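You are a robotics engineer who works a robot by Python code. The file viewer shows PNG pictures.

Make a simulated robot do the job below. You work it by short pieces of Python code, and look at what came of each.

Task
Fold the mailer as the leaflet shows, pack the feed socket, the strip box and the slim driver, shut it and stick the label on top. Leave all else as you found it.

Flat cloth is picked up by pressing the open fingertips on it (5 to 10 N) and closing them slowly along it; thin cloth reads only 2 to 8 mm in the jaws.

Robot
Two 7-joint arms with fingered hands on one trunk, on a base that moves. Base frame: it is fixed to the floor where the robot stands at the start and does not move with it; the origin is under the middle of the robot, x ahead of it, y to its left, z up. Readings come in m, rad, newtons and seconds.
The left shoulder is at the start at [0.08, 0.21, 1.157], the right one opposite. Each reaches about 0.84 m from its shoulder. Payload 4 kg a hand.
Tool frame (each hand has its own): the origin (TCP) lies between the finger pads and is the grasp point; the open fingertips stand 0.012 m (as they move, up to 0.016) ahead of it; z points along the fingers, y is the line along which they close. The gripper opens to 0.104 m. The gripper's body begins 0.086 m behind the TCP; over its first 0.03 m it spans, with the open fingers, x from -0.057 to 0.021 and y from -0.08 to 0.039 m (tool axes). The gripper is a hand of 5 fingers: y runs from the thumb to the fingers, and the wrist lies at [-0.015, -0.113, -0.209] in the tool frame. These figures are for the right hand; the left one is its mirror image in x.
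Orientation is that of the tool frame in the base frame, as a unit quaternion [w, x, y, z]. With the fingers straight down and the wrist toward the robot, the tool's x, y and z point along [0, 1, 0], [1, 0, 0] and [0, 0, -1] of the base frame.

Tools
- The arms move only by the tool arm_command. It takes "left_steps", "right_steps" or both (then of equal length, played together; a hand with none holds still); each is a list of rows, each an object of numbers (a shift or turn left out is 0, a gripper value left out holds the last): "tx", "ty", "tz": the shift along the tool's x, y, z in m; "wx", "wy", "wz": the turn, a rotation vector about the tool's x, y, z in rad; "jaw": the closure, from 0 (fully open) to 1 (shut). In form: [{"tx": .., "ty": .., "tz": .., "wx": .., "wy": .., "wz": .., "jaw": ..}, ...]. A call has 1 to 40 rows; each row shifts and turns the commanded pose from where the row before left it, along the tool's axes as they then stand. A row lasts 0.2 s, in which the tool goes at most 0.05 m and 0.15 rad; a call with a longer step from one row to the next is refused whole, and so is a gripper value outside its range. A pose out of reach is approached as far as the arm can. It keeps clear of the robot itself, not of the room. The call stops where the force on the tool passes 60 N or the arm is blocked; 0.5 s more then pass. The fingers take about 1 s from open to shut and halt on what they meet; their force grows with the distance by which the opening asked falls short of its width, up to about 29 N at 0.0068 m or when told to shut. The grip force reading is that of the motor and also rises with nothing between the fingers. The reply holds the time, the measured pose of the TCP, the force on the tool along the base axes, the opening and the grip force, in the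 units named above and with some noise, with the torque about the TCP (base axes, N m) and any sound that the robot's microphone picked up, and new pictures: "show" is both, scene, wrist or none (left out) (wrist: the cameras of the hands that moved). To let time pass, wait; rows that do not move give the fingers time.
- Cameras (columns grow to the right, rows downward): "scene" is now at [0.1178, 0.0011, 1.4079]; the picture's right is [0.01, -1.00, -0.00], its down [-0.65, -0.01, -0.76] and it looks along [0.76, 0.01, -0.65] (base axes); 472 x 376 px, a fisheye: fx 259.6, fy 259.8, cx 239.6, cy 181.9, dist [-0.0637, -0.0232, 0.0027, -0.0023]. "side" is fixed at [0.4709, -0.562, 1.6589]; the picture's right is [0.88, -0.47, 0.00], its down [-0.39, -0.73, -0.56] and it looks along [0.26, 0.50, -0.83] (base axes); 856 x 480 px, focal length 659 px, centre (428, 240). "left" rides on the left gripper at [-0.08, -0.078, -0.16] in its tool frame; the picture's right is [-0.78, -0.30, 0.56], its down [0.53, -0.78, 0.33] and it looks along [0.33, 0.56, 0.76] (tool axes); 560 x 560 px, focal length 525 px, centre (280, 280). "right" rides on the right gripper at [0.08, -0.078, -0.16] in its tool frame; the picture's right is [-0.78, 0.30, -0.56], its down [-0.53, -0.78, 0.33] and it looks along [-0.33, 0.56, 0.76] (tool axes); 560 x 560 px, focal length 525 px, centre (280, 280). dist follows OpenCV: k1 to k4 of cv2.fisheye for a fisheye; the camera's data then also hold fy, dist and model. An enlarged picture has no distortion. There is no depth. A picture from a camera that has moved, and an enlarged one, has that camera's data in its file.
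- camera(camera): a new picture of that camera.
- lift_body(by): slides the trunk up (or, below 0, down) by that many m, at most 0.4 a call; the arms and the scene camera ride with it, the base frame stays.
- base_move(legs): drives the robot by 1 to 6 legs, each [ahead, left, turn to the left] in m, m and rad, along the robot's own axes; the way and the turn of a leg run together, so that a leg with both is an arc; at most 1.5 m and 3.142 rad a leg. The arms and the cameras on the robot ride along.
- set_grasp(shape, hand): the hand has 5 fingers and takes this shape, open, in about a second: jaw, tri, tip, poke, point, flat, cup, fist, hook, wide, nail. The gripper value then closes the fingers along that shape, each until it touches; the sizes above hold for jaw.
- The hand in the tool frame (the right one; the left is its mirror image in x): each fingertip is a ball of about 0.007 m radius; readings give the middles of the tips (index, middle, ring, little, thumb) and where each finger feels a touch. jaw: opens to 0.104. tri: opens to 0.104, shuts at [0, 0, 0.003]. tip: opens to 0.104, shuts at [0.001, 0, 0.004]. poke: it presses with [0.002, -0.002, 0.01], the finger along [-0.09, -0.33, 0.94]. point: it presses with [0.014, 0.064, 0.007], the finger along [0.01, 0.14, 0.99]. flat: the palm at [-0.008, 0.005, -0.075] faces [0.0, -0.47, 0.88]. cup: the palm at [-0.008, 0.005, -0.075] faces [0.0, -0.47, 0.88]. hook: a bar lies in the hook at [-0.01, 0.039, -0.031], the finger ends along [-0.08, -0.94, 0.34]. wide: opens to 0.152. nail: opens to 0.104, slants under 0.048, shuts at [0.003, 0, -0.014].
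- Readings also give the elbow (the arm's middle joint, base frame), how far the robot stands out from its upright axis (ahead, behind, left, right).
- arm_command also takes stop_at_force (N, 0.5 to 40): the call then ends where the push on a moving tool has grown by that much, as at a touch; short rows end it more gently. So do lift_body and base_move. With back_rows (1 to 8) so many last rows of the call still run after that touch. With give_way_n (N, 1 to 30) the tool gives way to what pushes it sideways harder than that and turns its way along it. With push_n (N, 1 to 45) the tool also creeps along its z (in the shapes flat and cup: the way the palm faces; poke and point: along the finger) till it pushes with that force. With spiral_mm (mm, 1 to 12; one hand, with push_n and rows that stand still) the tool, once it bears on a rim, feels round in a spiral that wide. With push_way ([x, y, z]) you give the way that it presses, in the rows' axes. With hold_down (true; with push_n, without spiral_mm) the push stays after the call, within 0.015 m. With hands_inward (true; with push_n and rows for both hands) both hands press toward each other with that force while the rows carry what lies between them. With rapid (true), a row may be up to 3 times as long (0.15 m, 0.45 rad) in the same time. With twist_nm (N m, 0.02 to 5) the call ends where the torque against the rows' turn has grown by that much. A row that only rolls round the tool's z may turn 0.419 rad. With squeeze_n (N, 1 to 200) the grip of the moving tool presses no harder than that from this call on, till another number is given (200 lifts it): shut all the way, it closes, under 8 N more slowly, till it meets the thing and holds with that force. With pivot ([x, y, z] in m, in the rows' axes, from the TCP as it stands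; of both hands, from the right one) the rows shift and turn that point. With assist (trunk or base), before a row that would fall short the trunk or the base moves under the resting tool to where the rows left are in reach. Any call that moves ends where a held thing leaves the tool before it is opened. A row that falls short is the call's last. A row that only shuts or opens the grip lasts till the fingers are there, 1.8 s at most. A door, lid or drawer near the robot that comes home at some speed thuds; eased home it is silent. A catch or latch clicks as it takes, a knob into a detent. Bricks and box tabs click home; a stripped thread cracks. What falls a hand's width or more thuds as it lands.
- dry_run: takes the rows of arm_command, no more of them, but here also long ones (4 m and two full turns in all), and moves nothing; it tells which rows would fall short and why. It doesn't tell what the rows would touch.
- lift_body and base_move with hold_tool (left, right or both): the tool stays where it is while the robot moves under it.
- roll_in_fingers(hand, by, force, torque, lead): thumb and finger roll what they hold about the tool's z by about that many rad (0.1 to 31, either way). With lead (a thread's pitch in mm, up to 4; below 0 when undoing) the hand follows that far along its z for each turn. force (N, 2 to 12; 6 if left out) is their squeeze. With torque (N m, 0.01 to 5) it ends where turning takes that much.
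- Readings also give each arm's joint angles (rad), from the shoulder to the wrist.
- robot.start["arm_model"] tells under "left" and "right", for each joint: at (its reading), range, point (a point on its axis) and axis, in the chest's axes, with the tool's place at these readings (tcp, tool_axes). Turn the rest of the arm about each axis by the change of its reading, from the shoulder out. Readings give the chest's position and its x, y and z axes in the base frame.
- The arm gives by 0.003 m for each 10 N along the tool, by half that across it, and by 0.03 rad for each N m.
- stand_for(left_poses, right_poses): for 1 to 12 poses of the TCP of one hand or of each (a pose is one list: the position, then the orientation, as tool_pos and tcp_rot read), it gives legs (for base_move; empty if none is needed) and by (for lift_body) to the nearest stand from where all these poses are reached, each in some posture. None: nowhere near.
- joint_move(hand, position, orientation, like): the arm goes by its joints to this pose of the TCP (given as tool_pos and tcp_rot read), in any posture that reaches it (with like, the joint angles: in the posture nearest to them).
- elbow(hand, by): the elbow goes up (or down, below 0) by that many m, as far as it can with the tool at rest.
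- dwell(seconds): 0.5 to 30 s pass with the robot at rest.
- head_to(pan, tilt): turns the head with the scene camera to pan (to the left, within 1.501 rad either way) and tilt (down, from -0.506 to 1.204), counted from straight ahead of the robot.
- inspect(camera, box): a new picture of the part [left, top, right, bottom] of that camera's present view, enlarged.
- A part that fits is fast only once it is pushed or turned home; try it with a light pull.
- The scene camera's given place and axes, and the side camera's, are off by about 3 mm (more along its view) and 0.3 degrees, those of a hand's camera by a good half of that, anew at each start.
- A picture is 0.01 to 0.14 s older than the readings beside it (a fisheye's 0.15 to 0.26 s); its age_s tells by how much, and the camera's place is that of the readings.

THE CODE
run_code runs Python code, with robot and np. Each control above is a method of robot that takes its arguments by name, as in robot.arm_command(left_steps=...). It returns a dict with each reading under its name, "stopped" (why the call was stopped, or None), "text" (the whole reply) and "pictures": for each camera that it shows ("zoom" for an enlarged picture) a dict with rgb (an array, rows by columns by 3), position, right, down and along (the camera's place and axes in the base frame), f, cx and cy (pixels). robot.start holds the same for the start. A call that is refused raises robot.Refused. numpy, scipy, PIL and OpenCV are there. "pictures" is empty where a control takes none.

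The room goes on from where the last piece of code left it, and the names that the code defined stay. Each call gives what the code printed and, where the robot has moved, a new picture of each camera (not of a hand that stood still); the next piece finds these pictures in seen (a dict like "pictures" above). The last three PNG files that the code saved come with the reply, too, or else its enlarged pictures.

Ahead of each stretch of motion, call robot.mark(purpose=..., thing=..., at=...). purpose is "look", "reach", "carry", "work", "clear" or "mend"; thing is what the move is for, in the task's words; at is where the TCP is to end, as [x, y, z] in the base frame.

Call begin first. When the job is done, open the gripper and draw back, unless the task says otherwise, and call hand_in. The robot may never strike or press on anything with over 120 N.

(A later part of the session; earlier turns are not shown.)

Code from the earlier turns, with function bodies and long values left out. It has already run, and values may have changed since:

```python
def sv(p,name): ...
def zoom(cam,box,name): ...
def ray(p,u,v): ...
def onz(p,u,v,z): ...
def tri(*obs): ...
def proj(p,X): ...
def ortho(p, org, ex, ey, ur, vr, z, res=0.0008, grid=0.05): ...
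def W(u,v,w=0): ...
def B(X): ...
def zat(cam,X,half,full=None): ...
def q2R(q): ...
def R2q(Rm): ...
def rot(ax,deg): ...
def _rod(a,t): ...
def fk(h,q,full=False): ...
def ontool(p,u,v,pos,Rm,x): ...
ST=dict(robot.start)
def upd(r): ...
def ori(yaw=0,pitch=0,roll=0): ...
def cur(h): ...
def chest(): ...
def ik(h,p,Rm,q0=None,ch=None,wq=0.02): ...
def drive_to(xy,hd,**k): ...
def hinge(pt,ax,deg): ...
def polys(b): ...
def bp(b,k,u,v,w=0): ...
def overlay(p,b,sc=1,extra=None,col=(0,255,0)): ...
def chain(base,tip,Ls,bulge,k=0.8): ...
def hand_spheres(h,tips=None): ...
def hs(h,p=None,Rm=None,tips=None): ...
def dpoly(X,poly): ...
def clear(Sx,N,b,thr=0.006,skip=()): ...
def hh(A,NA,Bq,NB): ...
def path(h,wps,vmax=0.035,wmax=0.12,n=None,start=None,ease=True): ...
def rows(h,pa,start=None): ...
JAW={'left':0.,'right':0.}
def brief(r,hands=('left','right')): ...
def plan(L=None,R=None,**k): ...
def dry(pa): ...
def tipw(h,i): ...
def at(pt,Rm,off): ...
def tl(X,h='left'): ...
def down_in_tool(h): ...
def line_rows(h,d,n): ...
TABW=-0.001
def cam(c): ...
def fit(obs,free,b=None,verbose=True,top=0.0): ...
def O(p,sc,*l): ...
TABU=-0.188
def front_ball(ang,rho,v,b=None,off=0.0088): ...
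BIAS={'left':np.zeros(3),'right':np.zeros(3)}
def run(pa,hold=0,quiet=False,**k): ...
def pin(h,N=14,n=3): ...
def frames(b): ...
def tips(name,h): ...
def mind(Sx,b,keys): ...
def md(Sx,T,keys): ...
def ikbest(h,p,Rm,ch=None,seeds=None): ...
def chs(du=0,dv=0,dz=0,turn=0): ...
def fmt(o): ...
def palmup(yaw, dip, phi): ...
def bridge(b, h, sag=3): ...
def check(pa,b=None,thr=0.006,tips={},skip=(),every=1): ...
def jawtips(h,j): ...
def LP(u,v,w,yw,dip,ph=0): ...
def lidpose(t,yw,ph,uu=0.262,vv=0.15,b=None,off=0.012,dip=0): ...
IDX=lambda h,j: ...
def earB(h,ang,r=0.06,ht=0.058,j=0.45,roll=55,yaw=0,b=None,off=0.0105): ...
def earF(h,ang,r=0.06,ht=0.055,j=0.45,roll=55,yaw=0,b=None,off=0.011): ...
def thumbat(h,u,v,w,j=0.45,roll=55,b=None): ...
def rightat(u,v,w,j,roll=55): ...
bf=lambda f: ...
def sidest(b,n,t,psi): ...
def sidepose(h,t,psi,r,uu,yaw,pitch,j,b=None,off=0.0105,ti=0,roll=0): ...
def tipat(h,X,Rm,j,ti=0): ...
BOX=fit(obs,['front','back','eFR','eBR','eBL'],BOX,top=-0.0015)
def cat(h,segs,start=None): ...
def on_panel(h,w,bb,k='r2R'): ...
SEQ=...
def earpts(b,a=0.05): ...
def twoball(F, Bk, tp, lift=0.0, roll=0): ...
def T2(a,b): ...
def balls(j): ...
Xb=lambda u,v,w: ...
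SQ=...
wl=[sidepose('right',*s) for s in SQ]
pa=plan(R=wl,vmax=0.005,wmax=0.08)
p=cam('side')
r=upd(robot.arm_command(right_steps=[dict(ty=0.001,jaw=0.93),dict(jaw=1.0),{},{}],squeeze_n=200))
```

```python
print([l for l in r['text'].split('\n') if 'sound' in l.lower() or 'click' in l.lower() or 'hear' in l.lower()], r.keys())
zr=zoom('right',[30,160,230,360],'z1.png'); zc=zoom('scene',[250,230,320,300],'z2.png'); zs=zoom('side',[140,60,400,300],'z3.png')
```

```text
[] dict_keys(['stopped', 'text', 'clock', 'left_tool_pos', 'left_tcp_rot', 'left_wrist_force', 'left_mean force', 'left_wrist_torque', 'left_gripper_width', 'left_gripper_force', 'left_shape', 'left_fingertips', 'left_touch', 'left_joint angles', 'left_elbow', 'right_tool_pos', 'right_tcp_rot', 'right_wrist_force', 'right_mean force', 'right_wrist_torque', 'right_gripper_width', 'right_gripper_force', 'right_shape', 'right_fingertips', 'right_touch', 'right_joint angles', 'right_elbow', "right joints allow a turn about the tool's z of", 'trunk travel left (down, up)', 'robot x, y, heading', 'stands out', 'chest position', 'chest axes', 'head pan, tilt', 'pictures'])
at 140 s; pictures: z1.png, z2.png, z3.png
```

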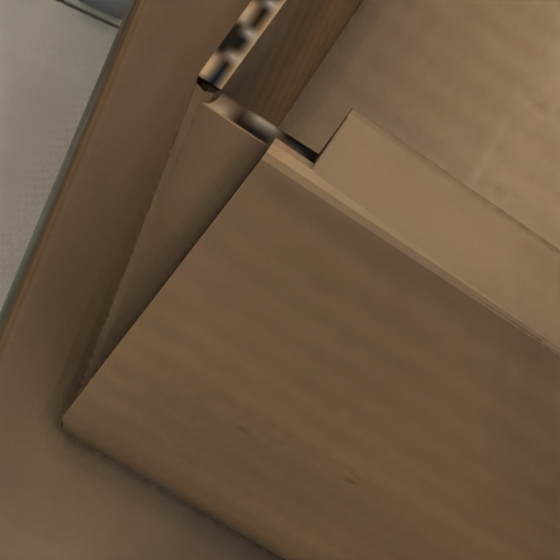

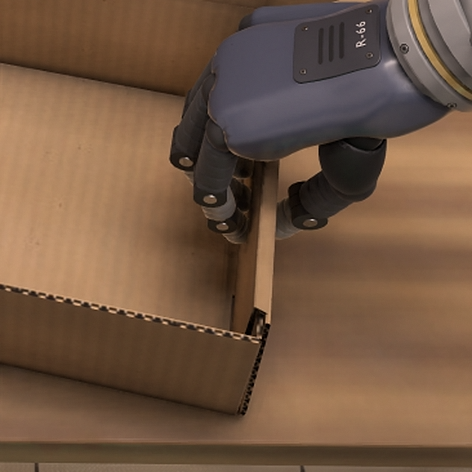

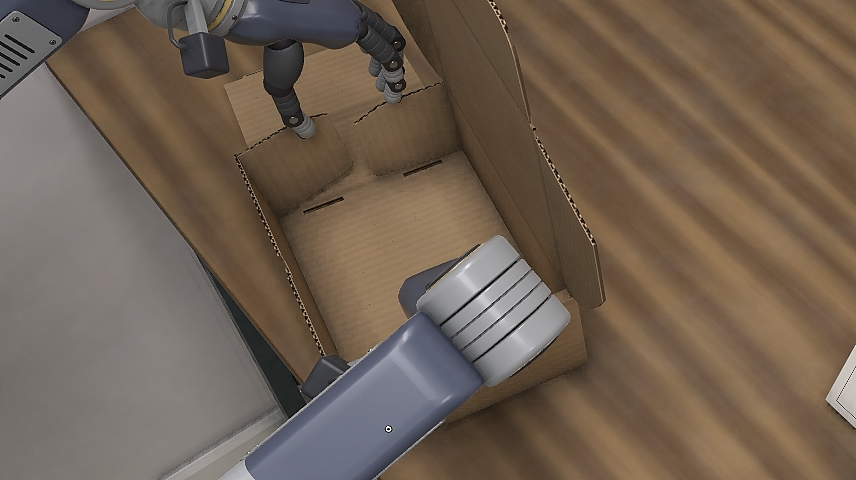

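```python
r=upd(robot.arm_command(right_steps=[{}]*3,push_n=16)); brief(r); print(ST['right_fingertips'])
zc=zoom('scene',[265,250,305,290],'z2.png')
```

```text
t=141.1 stopped: None
  left [-0.0306  0.1115  0.0928] F [-0.1  0.5  4.7] w 0.0608 g 0.0 q [-0.06  0.45 -0.15  1.58  0.03 -1.34  0.06]
  right [-0.1    -0.1477  0.0489] F [-2.9 -3.4 15.2] w 0.0122 g 28.6 q [ 0.29  0.52 -0.26  1.35  0.77 -1.69 -1.27]
   | left_mean force: [-0.5, -0.05, 4.28]
   | left_touch: [[-0.0062, 0.0398, 0.011], -, -, -, -]
   | right_mean force: [-1.01, -3.24, 11.86]
   | right_touch: [[0.0068, 0.0083, 0.0034], [-0.0105, 0.0083, 0.0026], [-0.027, 0.0066, -0.0009], [-0.0415, 0.007, -0.0122], [0.0009, -0.001, 0.0]]
   | right joints allow a turn about the tool's z of: [4.538, -2.094]
[[0.0073, 0.0115, 0.0036], [-0.0112, 0.0119, 0.0031], [-0.0271, 0.013, -0.0007], [-0.0421, 0.0116, -0.0119], [0.0007, -0.0064, 0.0]]
at 141 s; pictures: scene, side, z2.png
```

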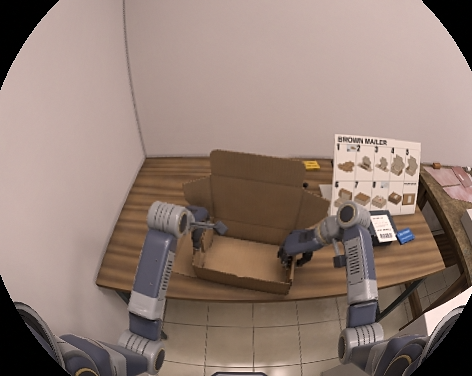

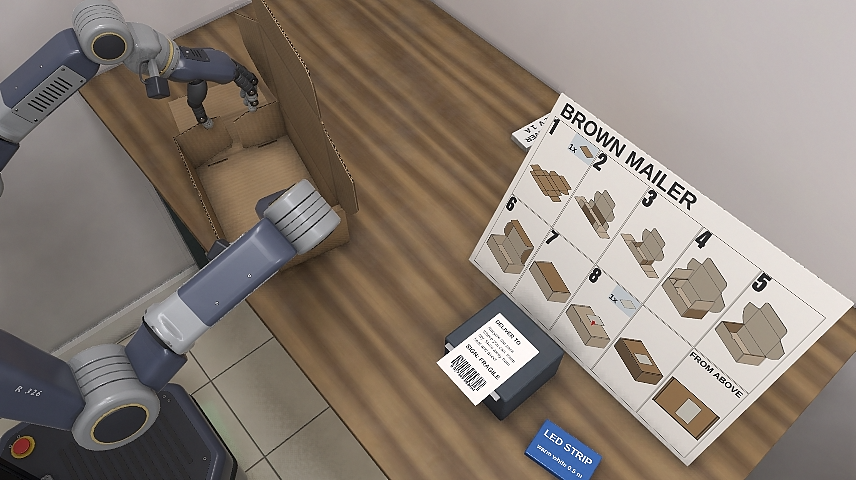

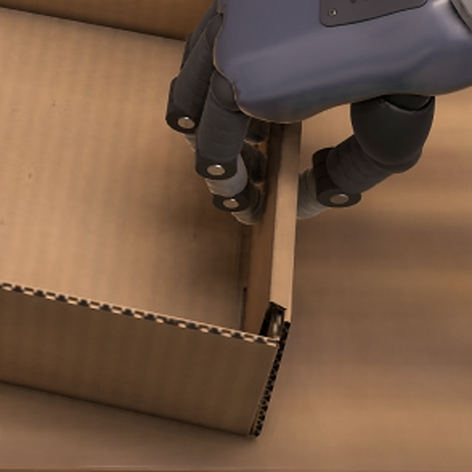

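```python
ps=seen['side']; zs=zoom('side',[140,60,400,300],'z1.png')
p,Rm=cur('right'); print(p,np.degrees(np.arctan2(Rm[1,1],Rm[0,1])))
obs=O(zs,1,(224,86,'r2L',(-0.081,0.315)),(237,157,'front',(-0.1745,0.131)),(585,366,'sR',(0.0875,-0.134,-0.0015)),(597,243,'dustR',(0.309,-0.2015)),(606,301,'dustR',(0.248,-0.2015)),(354,123,'eBL',(0.157,0.213)),(326,114,'eFL',(-0.157,0.213)),(443,82,'back',(0.1735,0.131)),(463,150,'base',(0.085,0.131,0.0015)))+O(seen['right'],1,(54,315,'sR',(-0.0875,-0.134,-0.0015)),(104,190,'front',(-0.1745,-0.131)))
BOX.update(sR=90,r1R=90,r2R=90,eFR=90,eBR=90)
BOX=fit(obs,['u','v','yaw','front','back','eFL','eBL','lid'],BOX)
sv(overlay(zs,BOX,2),'z1.png')
def leftplan(bt):
    c=bp(bt,'r2L',-0.081,0.315); RL=ori(0,30); vv=c[1]-0.011
    A=[tipat('left',[c[0]-0.012,vv,-0.024],RL,0.05),tipat('left',[-0.1985,vv,-0.022],RL,0.05),tipat('left',[-0.198,vv,0.009],RL,0.05)]
    return A,[sidepose('left',*s,b=bt) for s in SEQ]
for v0,yw in [(-0.03,6),(-0.06,8)]:
    bt=dict(BOX,yaw=yw,v=v0,u=0); bt['u']=-0.212-bp(bt,'r2L',-0.081,0.315)[0]; print('box',bt['u'],v0,yw)
    A,Q=leftplan(bt); q=np.array(ST['left_joint angles'])
    for w in A+Q:
        Sx,N=hs('left',w[0],w[1],jawtips('left',w[2])); o=ik('left',w[0],w[1],q0=q); q=o[0]
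        print(w[0].round(3),'vmax %.3f'%(Sx[:,1]+Sx[:,3]).max(),fmt(o))
```

```text
[-0.1    -0.1477  0.0489] 78.25152222010881
{'u': -0.0607, 'v': -0.0224, 'yaw': -12.154, 'front': 84.1743, 'back': 91.9007, 'eFL': 77.4959, 'eBL': 85.297, 'lid': -3.6147} res mm [-0.8 -1.6 -2.2 -3.5  3.3 -1.4  1.1  0.9 -1.   1.2 -0.2  0.1  1.3 -1.2 -0.2 -2.8 -0.8 -1.5 -4.6  2.1 -1.3  1.3]
box -0.09851726054585902 -0.03 6
[-0.274  0.27  -0.05 ] vmax 0.347 [ 0.86 -0.62  0.07  1.72  1.48 -0.85 -1.86] e=0.000/0.00 el=[-0.64  0.06  0.19]
[-0.249  0.27  -0.048] vmax 0.347 [ 0.86 -0.58  0.    1.71  1.42 -0.78 -1.79] e=0.000/0.00 el=[-0.63  0.07  0.18]
[-0.248  0.27  -0.017] vmax 0.347 [ 0.85 -0.61  0.01  1.83  1.34 -0.79 -1.67] e=0.000/0.00 el=[-0.64  0.07  0.19]
[-0.248  0.266  0.026] vmax 0.371 [ 0.8  -0.56  0.08  1.96  1.25 -0.99 -1.51] e=0.000/0.00 el=[-0.64  0.08  0.18]
[-0.239  0.252  0.067] vmax 0.393 [ 0.74 -0.44  0.13  2.04  1.19 -1.23 -1.38] e=0.000/0.00 el=[-0.62  0.11  0.16]
[-0.207  0.24   0.093] vmax 0.438 [ 0.68 -0.09  0.11  1.91  1.14 -1.6  -1.3 ] e=0.000/0.00 el=[-0.55  0.18  0.13]
[-0.171  0.217  0.124] vmax 0.449 [ 0.6   0.29 -0.01  1.69  1.14 -1.87 -1.26] e=0.000/0.00 el=[-0.46  0.25  0.13]
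[-0.14   0.176  0.145] vmax 0.407 [ 0.47  0.51 -0.11  1.51  1.15 -1.94 -1.26] e=0.000/0.00 el=[-0.4   0.27  0.15]
[-0.13   0.133  0.153] vmax 0.353 [ 0.36  0.57 -0.18  1.51  1.11 -1.9  -1.19] e=0.000/0.00 el=[-0.38  0.26  0.16]
[-0.126  0.099  0.144] vmax 0.306 [ 0.29  0.56 -0.23  1.53  1.03 -1.83 -1.12] e=0.000/0.00 el=[-0.38  0.25  0.16]
[-0.124  0.079  0.121] vmax 0.274 [ 0.24  0.55 -0.28  1.51  0.95 -1.77 -1.11] e=0.000/0.00 el=[-0.38  0.25  0.16]
[-0.123  0.072  0.1  ] vmax 0.250 [ 0.21  0.55 -0.33  1.49  0.87 -1.74 -1.1 ] e=0.000/0.00 el=[-0.38  0.24  0.16]
[-0.123  0.072  0.077] vmax 0.239 [ 0.2   0.53 -0.36  1.46  0.81 -1.71 -1.11] e=0.000/0.00 el=[-0.39  0.24  0.16]
[-0.124  0.079  0.061] vmax 0.246 [ 0.22  0.5  -0.36  1.43  0.8  -1.68 -1.16] e=0.000/0.00 el=[-0.39  0.24  0.15]
[-0.125  0.088  0.054] vmax 0.255 [ 0.24  0.49 -0.35  1.43  0.8  -1.68 -1.19] e=0.000/0.00 el=[-0.4   0.24  0.15]
[-0.126  0.097  0.049] vmax 0.264 [ 0.26  0.48 -0.35  1.42  0.8  -1.69 -1.22] e=0.000/0.00 el=[-0.4   0.24  0.15]
box -0.08794875962951218 -0.06 8
[-0.274  0.236 -0.05 ] vmax 0.313 [-0.19 -0.78  0.18  1.74  0.01  0.19  0.13] e=0.000/0.00 el=[-0.74  0.25  0.22]
[-0.249  0.236 -0.048] vmax 0.313 [-0.21 -0.7   0.21  1.74  0.01  0.12  0.13] e=0.000/0.00 el=[-0.72  0.25  0.21]
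[-0.248  0.236 -0.017] vmax 0.313 [-0.22 -0.75  0.22  1.86  0.02  0.04  0.14] e=0.000/0.00 el=[-0.73  0.25  0.22]
[-0.247  0.231  0.026] vmax 0.329 [-0.45 -0.84  0.35  2.    0.09 -0.04  0.19] e=0.000/0.00 el=[-0.73  0.3   0.24]
[-0.238  0.217  0.067] vmax 0.352 [-0.82 -0.98  0.56  2.1   0.21 -0.08  0.28] e=0.000/0.00 el=[-0.7   0.39  0.27]
[-0.206  0.206  0.093] vmax 0.400 [-0.99 -0.78  1.03  2.    1.53 -0.68 -1.02] e=0.000/0.00 el=[-0.65  0.38  0.22]
[-0.169  0.184  0.124] vmax 0.414 [-1.6  -0.93  1.45  1.77  1.83 -0.95 -1.12] e=0.000/0.00 el=[-0.53  0.45  0.25]
[-0.136  0.144  0.145] vmax 0.375 [-1.84 -1.    1.57  1.69  1.9  -1.04 -1.19] e=0.018/0.10 el=[-0.47  0.46  0.26]
[-0.125  0.102  0.153] vmax 0.322 [-1.84 -0.91  1.57  1.79  1.75 -0.99 -1.12] e=0.040/0.22 el=[-0.47  0.44  0.24]
[-0.12   0.068  0.144] vmax 0.276 [-1.84 -0.74  1.57  1.85  1.51 -1.   -1.04] e=0.053/0.29 el=[-0.48  0.41  0.2 ]
[-0.117  0.048  0.121] vmax 0.244 [-1.84 -0.56  1.57  1.86  1.27 -1.05 -1.03] e=0.058/0.32 el=[-0.49  0.37  0.17]
[-0.116  0.041  0.1  ] vmax 0.219 [-1.84 -0.43  1.57  1.86  1.07 -1.11 -1.03] e=0.062/0.35 el=[-0.5   0.33  0.15]
[-0.116  0.041  0.077] vmax 0.208 [-1.84 -0.35  1.57  1.84  0.94 -1.14 -1.06] e=0.061/0.35 el=[-0.51  0.31  0.14]
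[-0.117  0.048  0.061] vmax 0.215 [-1.84 -0.35  1.57  1.8   0.95 -1.14 -1.09] e=0.058/0.33 el=[-0.51  0.31  0.14]
[-0.119  0.057  0.054] vmax 0.224 [-1.84 -0.38  1.57  1.78  0.98 -1.13 -1.1 ] e=0.055/0.32 el=[-0.51  0.32  0.15]
[-0.12   0.066  0.049] vmax 0.233 [-1.84 -0.41  1.57  1.77  1.01 -1.13 -1.11] e=0.053/0.30 el=[-0.5   0.33  0.15]
at 141 s; pictures: z1.png
```

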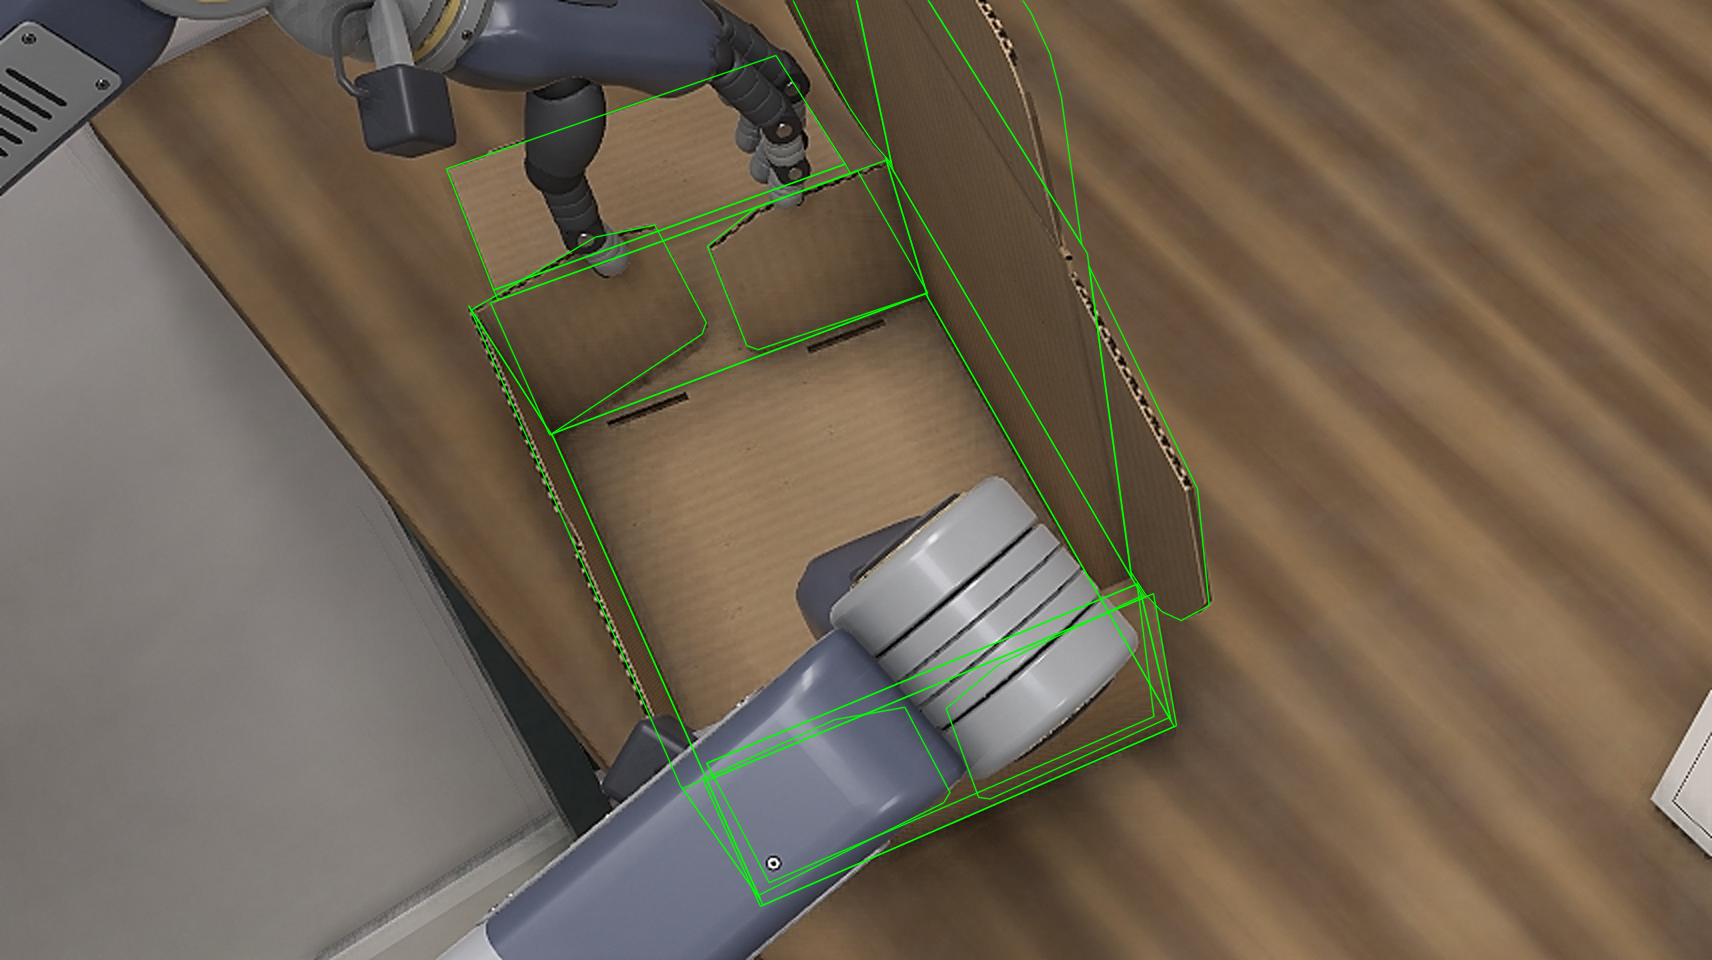

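```python
SEQL=[(20,6,0.068,-0.066,24,30,0.05),(33,14,0.064,-0.06,36,28,0.05),(45,16,0.060,-0.048,52,24,0.1),(60,16,0.062,-0.035,72,18,0.15),(76,18,0.064,-0.022,86,15,0.2),(88,26,0.068,-0.02,90,13,0.2),(90,50,0.071,-0.02,90,10,0.2),(90,75,0.07,-0.02,90,7,0.2),(90,95,0.069,-0.02,90,3,0.22)]+SQ
def leftplan(bt,yw=-12):
    c=bp(bt,'r2L',-0.081,0.315); RL=ori(yw,30); vv=c[1]-0.012
    A=[tipat('left',[c[0]-0.014,vv,-0.024],RL,0.05),tipat('left',[-0.205,vv,-0.023],RL,0.05),tipat('left',[-0.204,vv,0.009],RL,0.05)]
    return A,[sidepose('left',*s,b=bt) for s in SEQL]
bt=dict(BOX,yaw=8,v=-0.04,u=0,back=86,lid=3,eFL=85,eBL=86); bt['u']=-0.221-bp(bt,'r2L',-0.081,0.315)[0]; print('box',bt['u'])
A,Q=leftplan(bt); q=np.array(ST['left_joint angles'])
p,Rm=cur('left')
w0=[(p+[0,0,0.035],Rm,0.4),(np.array([-0.15,0.19,0.15]),ori(-12,12),0.2),(A[0][0]+[0,0,0.09],A[0][1],0.05)]
for k,w in enumerate(w0+A+Q):
    Sx,N=hs('left',w[0],w[1],jawtips('left',w[2])); o=ik('left',w[0],w[1],q0=q); q=o[0]
    b_=bt if k<6 else sidest(bt,'L',*SEQL[k-6][:2])
    print(w[0].round(3),'vmax %.3f'%(Sx[:,1]+Sx[:,3]).max(),fmt(o),clear(Sx,N,b_,0.006))
print(robot.dry_run(left_steps=rows('left',w0+A+Q))['text'])
def moved(b0,b1,p,Rm):
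    M=frames(b1)['base']@np.linalg.inv(frames(b0)['base']); return M[:3,:3]@p+M[:3,3],M[:3,:3]@Rm
pR,RR=moved(BOX,bt,*cur('right')); print(pR,fmt(ik('right',pR,RR)))
```

```text
box -0.09694875962951219
[-0.031  0.112  0.128] vmax 0.207 [-0.06  0.52 -0.14  1.62  0.04 -1.45  0.06] e=0.000/0.00 el=[-0.39  0.2   0.16] ['lid/palm:-8', 'dustL/palm:-17']
[-0.15  0.19  0.15] vmax 0.298 [ 0.12  0.07  0.01  2.18  0.26 -1.44 -0.26] e=0.000/0.00 el=[-0.51  0.21  0.12] []
[-0.283  0.265  0.04 ] vmax 0.384 [ 0.69 -0.62  0.27  2.01  1.35 -1.11 -1.55] e=0.000/0.00 el=[-0.66  0.08  0.19] []
[-0.283  0.265 -0.05 ] vmax 0.384 [ 0.71 -0.54  0.22  1.68  1.45 -1.06 -1.84] e=0.000/0.00 el=[-0.64  0.09  0.18] []
[-0.253  0.265 -0.049] vmax 0.384 [ 0.7  -0.48  0.16  1.67  1.4  -0.99 -1.77] e=0.000/0.00 el=[-0.63  0.1   0.17] ['r2L/idx2:-6', 'table/ring3:4']
[-0.252  0.265 -0.017] vmax 0.384 [ 0.69 -0.51  0.16  1.79  1.35 -1.   -1.66] e=0.000/0.00 el=[-0.64  0.1   0.17] ['r2L/mid3:-1']
[-0.249  0.257  0.03 ] vmax 0.388 [ 0.66 -0.5   0.19  1.94  1.27 -1.1  -1.51] e=0.000/0.00 el=[-0.64  0.11  0.17] ['r2L/idx2:-6']
[-0.236  0.243  0.07 ] vmax 0.410 [ 0.6  -0.34  0.22  2.01  1.17 -1.36 -1.34] e=0.000/0.00 el=[-0.61  0.14  0.15] ['r2L/idx2:-7']
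[-0.21   0.229  0.098] vmax 0.430 [ 0.55 -0.04  0.18  1.94  1.07 -1.66 -1.24] e=0.000/0.00 el=[-0.54  0.19  0.13] ['r2L/idx2:-6']
[-0.177  0.206  0.129] vmax 0.424 [ 0.47  0.29  0.06  1.78  1.03 -1.91 -1.19] e=0.000/0.00 el=[-0.46  0.24  0.13] ['r2L/idx2:-2']
[-0.145  0.165  0.149] vmax 0.382 [ 0.36  0.49 -0.04  1.61  1.03 -1.97 -1.19] e=0.000/0.00 el=[-0.4   0.25  0.15] ['r2L/idx2:0']
[-0.134  0.122  0.155] vmax 0.333 [ 0.26  0.55 -0.09  1.58  1.01 -1.92 -1.13] e=0.000/0.00 el=[-0.38  0.24  0.16] ['r2L/mid3:3']
[-0.129  0.089  0.145] vmax 0.290 [ 0.18  0.54 -0.14  1.57  0.94 -1.85 -1.08] e=0.000/0.00 el=[-0.38  0.24  0.16] ['r2L/mid3:3']
[-0.127  0.07   0.121] vmax 0.262 [ 0.14  0.52 -0.18  1.54  0.87 -1.78 -1.08] e=0.000/0.00 el=[-0.39  0.23  0.16] ['r2L/mid3:3']
[-0.126  0.064  0.1  ] vmax 0.242 [ 0.12  0.52 -0.22  1.51  0.8  -1.75 -1.08] e=0.000/0.00 el=[-0.39  0.23  0.16] ['r2L/mid3:3']
[-0.126  0.063  0.084] vmax 0.234 [ 0.11  0.5  -0.24  1.49  0.76 -1.72 -1.09] e=0.000/0.00 el=[-0.39  0.23  0.15] ['eFL/th3:5', 'r2L/mid3:3']
[-0.126  0.068  0.063] vmax 0.235 [ 0.12  0.47 -0.25  1.46  0.74 -1.68 -1.13] e=0.000/0.00 el=[-0.4   0.23  0.15] ['eFL/th3:-1', 'sL/th3:3', 'r2L/mid3:3']
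[-0.128  0.077  0.054] vmax 0.244 [ 0.14  0.46 -0.25  1.45  0.74 -1.68 -1.17] e=0.000/0.00 el=[-0.4   0.23  0.15] ['eFL/th3:-0', 'sL/th3:3', 'r2L/mid3:3']
[-0.129  0.086  0.049] vmax 0.253 [ 0.16  0.45 -0.24  1.45  0.74 -1.68 -1.19] e=0.000/0.00 el=[-0.41  0.23  0.15] ['eFL/th3:-1', 'sL/th3:3', 'r2L/mid3:3']
every row is in reach
left fingertips at the last pose, as now bent (base frame): [[0.465, 0.206, 0.824], [0.482, 0.213, 0.824], [0.498, 0.218, 0.827], [0.512, 0.221, 0.84], [0.445, 0.279, 0.825]]
[-0.0906 -0.1712  0.0489] [ 0.31  0.7  -0.3   1.08  0.85 -1.83 -1.61] e=0.000/0.00 el=[-0.35 -0.27  0.18]
at 141 s; pictures: scene, side
```

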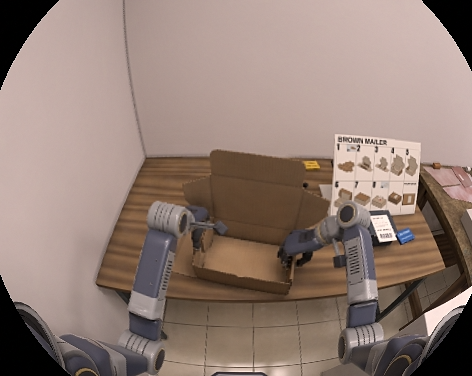

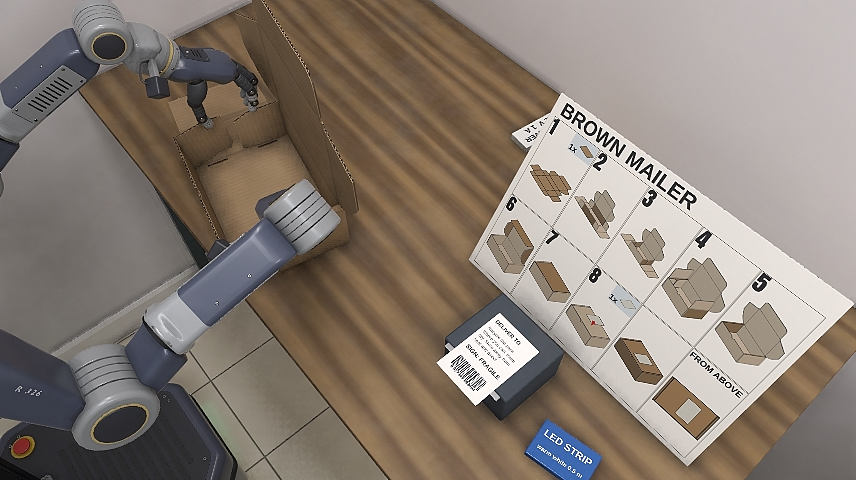

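```python
BIAS['left']=np.array([0,0,-0.002]); BIAS['right']=np.array([0,0,-0.004])
pl_=path('left',w0,vmax=0.033); n=len(pl_)+2; pl_=path('left',w0,vmax=0.033,n=n)
p0,R0r=cur('right'); p0=p0+[0,0,0.001]
s=np.clip((np.arange(1,n+1)-3)/(n-3),0,1); s=s*s*(3-2*s)
def bint(b0,b1,t): return dict(b1,**{k:b0[k]*(1-t)+b1[k]*t for k in('u','v','yaw')})
pr_=[(*moved(BOX,bint(BOX,bt,t),p0,R0r),None) for t in s]
pa={'left':pl_,'right':pr_}; print(n); check(pa,lambda i:bint(BOX,bt,s[i]),skip=('sR','r1R','r2R','eFR','eBR'),every=2)
robot.mark(purpose='carry',thing='mailer, turned so that its left flap overhangs',at=W(*pr_[-1][0]).tolist())
r=run(pa)
```

```text
15
0 ('l', [-0.031, 0.112, 0.109], []) ('r', [-0.1, -0.148, 0.05], []) cam-palm:181 
2 ('l', [-0.04, 0.118, 0.136], []) ('r', [-0.1, -0.148, 0.05], []) cam-palm:206 
4 ('l', [-0.088, 0.15, 0.146], []) ('r', [-0.099, -0.15, 0.05], []) idx2-mid1:243 
6 ('l', [-0.143, 0.185, 0.15], []) ('r', [-0.098, -0.155, 0.05], []) idx2-idx1:277 
8 ('l', [-0.183, 0.21, 0.143], []) ('r', [-0.096, -0.161, 0.05], []) idx2-idx1:308 
10 ('l', [-0.221, 0.232, 0.117], []) ('r', [-0.093, -0.167, 0.05], []) idx2-idx1:340 
12 ('l', [-0.257, 0.252, 0.077], []) ('r', [-0.091, -0.17, 0.05], []) idx2-idx1:372 
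14 ('l', [-0.283, 0.265, 0.04], []) ('r', [-0.091, -0.171, 0.05], []) idx2-idx1:396 
t=145.2 stopped: None
  left [-0.2824  0.2654  0.0421] F [ 0.1 -0.   0.1] w 0.0974 g 0.0 q [ 0.24 -0.73  0.44  2.02  1.5  -0.82 -1.48]
  right [-0.0895 -0.1687  0.0486] F [-2.6  1.2  4.2] w 0.0114 g 28.9 q [ 0.31  0.7  -0.3   1.09  0.85 -1.83 -1.61]
   | right_touch: [[0.003, 0.0078, 0.0029], [-0.0104, 0.0059, 0.0018], [-0.0261, 0.0017, -0.0008], -, [-0.0009, -0.002, 0.0007]]
   | left joints allow a turn about the tool's z of: [4.014, 0.0]
   | right joints allow a turn about the tool's z of: [4.887, -1.745]
at 145 s; pictures: scene, right, left, side
```

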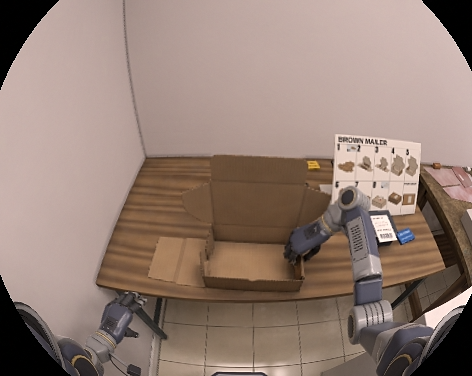

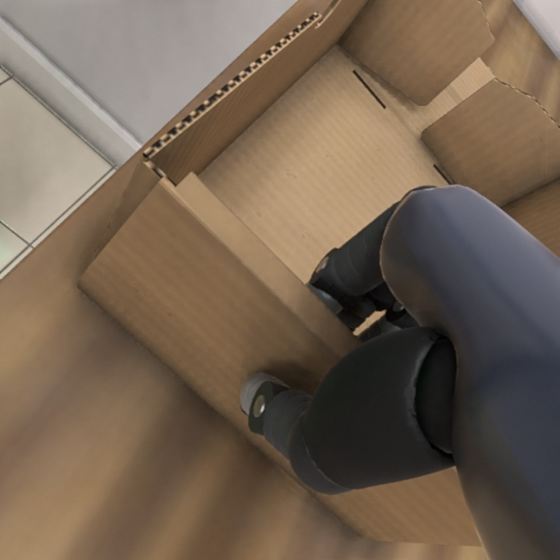

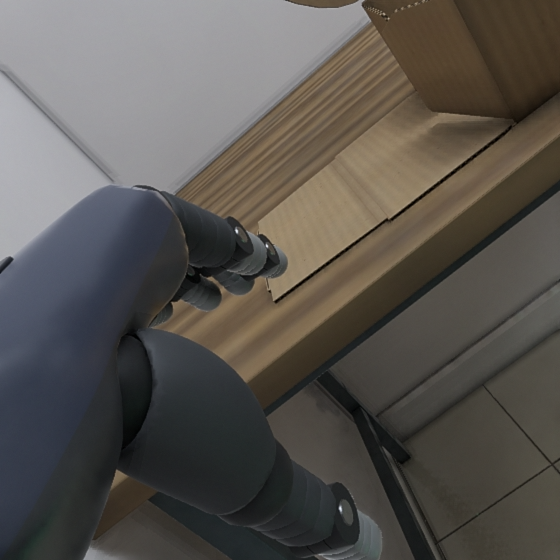

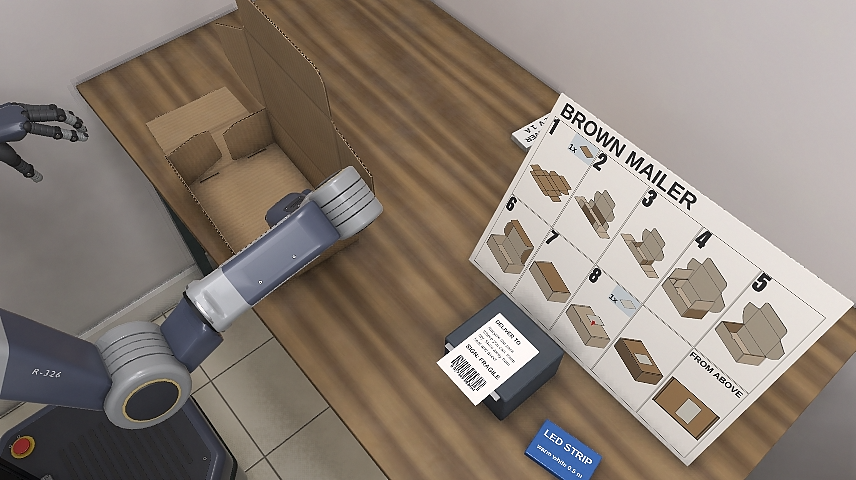

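```python
pl=seen['left']; pr=seen['right']; zs=zoom('side',[120,60,400,300],'z1.png')
obs=O(pl,1,(275,302,'r2L',(-0.081,0.315)),(388,219,'sL',(-0.0875,0.222)),(513,123,'sL',(-0.0875,0.134)))+O(pr,1,(79,285,'sR',(-0.0875,-0.134,-0.0015)),(146,153,'front',(-0.1745,-0.131)))+O(seen['side'],1,(147,123,'r2L',(-0.081,0.315)),(225,86,'r2L',(0.081,0.315)),(167,157,'front',(-0.1745,0.131)))
B1=fit(obs,['u','v','yaw','front'],bt); sv(overlay(zs,B1,2),'z1.png'); print(bp(B1,'r2L',-0.081,0.315))
```

```text
{'u': -0.0667, 'v': -0.037, 'yaw': -3.3817, 'front': 83.7918} res mm [-1.  -1.5  1.6 -2.8  0.4 -2.2 -1.5  0.9  0.1  0.6 -2.8 -1.5  0.9 -2.2 -3.1 -4.3]
[-0.129   0.2822  0.002 ]
at 145 s; pictures: z1.png
```

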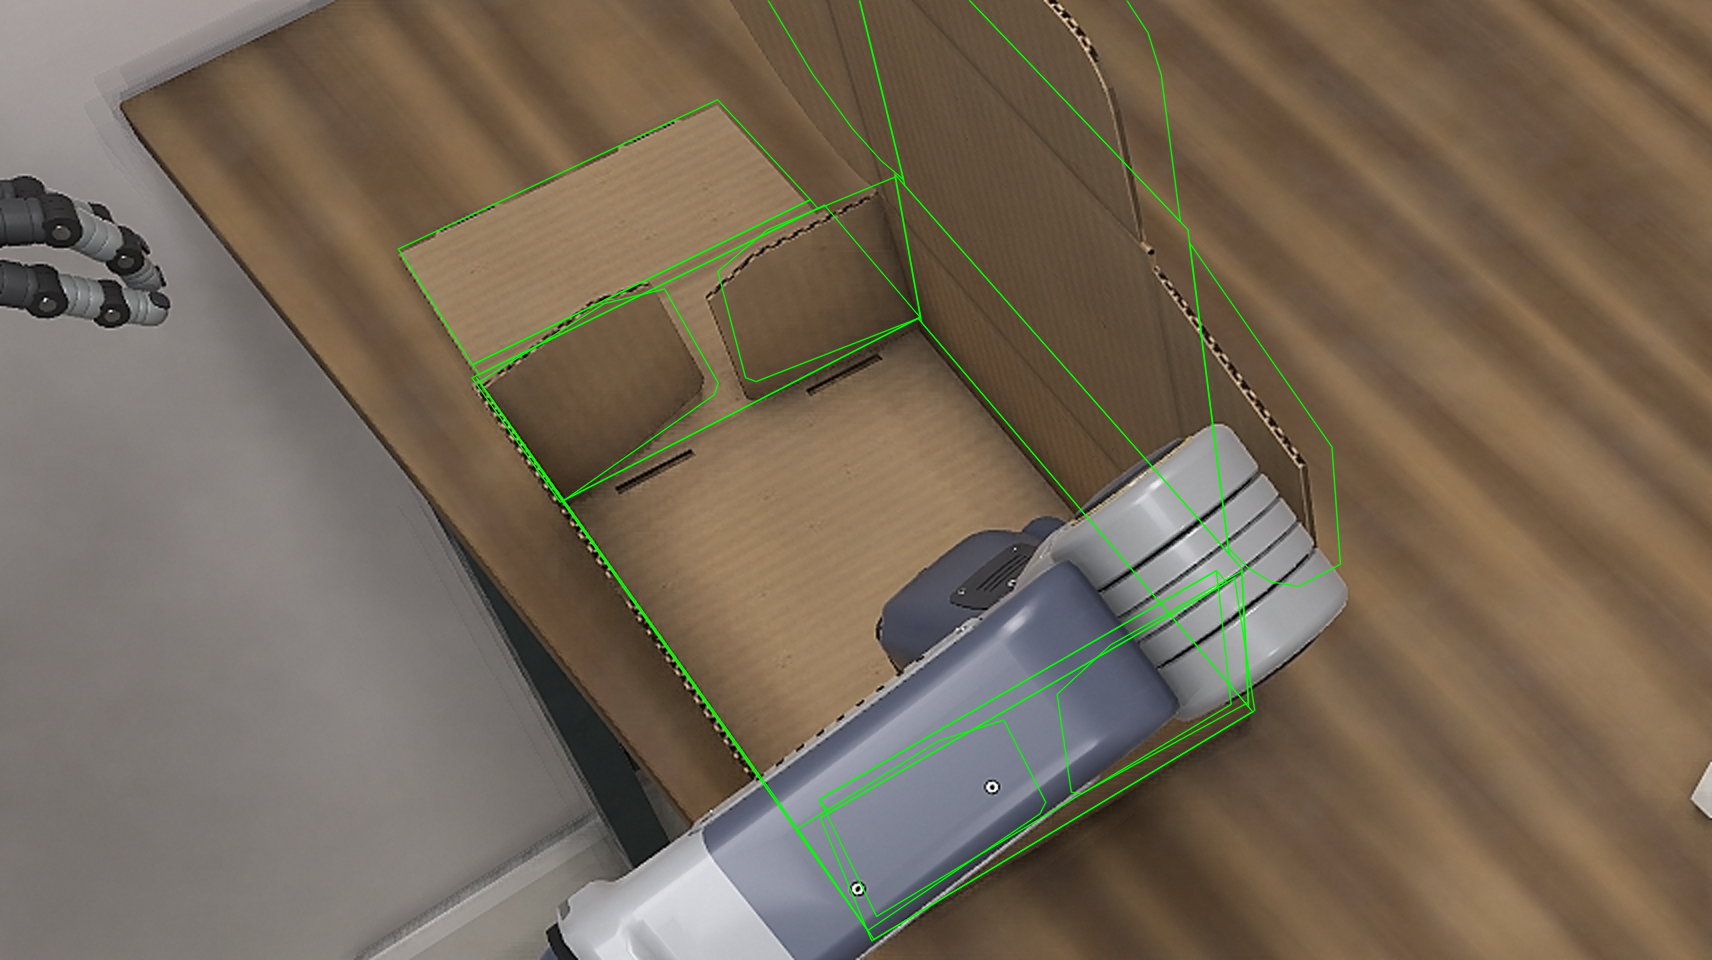

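```python
p,Rm=cur('right')
pa=plan(R=[(p+[-0.045,0,0.0015],rot([0,0,1],7)@Rm)],vmax=0.012,wmax=0.03); dry(pa)
robot.mark(purpose='carry',thing='mailer, turned so that its left flap overhangs',at=W(*pa['right'][-1][0]).tolist())
r=run(pa); print(ST['right_fingertips']); pl=cam('left'); sv(pl,'l.png')
```

```text
dry: every row is in reach
right fingertips at the last pose, as now bent (base frame): [[0.501, 0.001, 0.827], [0.513, 0.005, 0.828], [0.528, 0.011, 0.831], [0.541, 0.019, 0.843], [0.511, -0.014, 0.829]]
t=146.8 stopped: None
  right [-0.1338 -0.1711  0.0485] F [1.4 0.5 3.5] w 0.0107 g 28.8 q [ 0.35  0.59 -0.33  1.25  0.85 -1.94 -1.66]
   | right_touch: [[0.0036, 0.009, 0.0024], [-0.0083, 0.0051, 0.0009], -, -, [0.0002, -0.0027, 0.0009]]
   | right joints allow a turn about the tool's z of: [5.236, -1.92]
[[0.0022, 0.0114, 0.0027], [-0.0113, 0.0096, 0.0018], [-0.0273, 0.0066, -0.0016], [-0.0422, 0.009, -0.013], [0.0014, -0.0075, 0.001]]
at 147 s; pictures: scene, right, side, l.png
```

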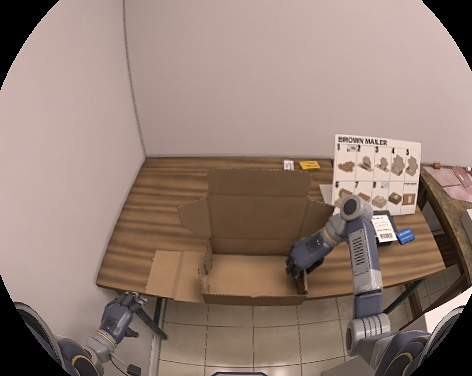

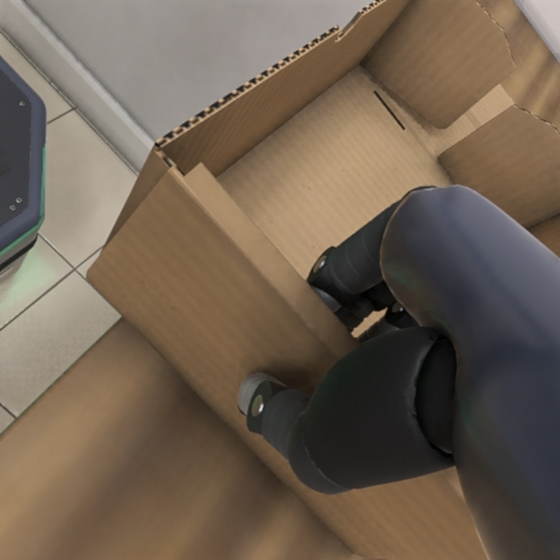

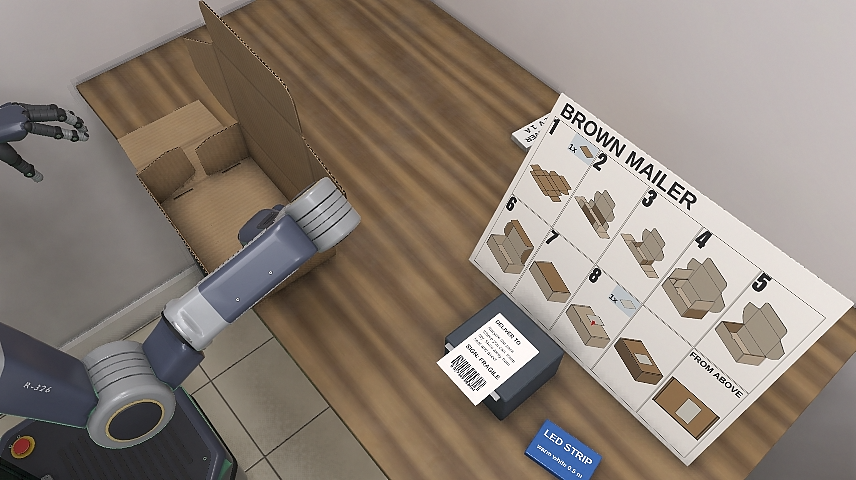

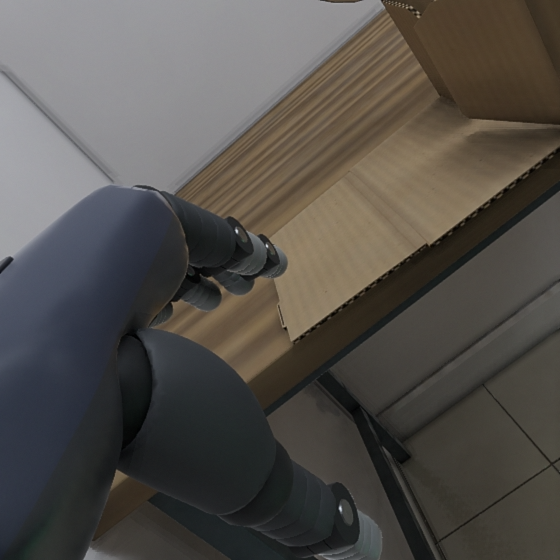

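```python
pr=seen['right']; zs=zoom('side',[90,70,370,310],'z1.png')
obs=O(pl,1,(294,342,'r2L',(-0.081,0.315)),(428,245,'sL',(-0.0875,0.222)))+O(pr,1,(86,275,'sR',(-0.0875,-0.134,-0.0015)),(157,144,'front',(-0.1745,-0.131)))+O(seen['side'],1,(118,139,'r2L',(-0.081,0.315)),(198,101,'r2L',(0.081,0.315)),(137,175,'front',(-0.1745,0.131)))
B2=fit(obs,['u','v','yaw','front'],dict(B1,back=91,lid=0)); sv(overlay(zs,B2,2),'z1.png'); print(bp(B2,'r2L',-0.081,0.315))
sv(overlay(pl,B2,2,extra=[(TABU,v,TABW) for v in np.arange(0.2,0.42,0.02)]),'l.png')
```

```text
{'u': -0.116, 'v': -0.0402, 'yaw': -1.7013, 'front': 84.0051} res mm [-1.4 -0.8  2.2 -2.5 -1.6  1.  -0.1 -0.1 -2.1  0.7  0.9 -3.8 -1.5 -2.8]
[-0.1876  0.2771  0.002 ]
at 147 s; pictures: z1.png, l.png
```

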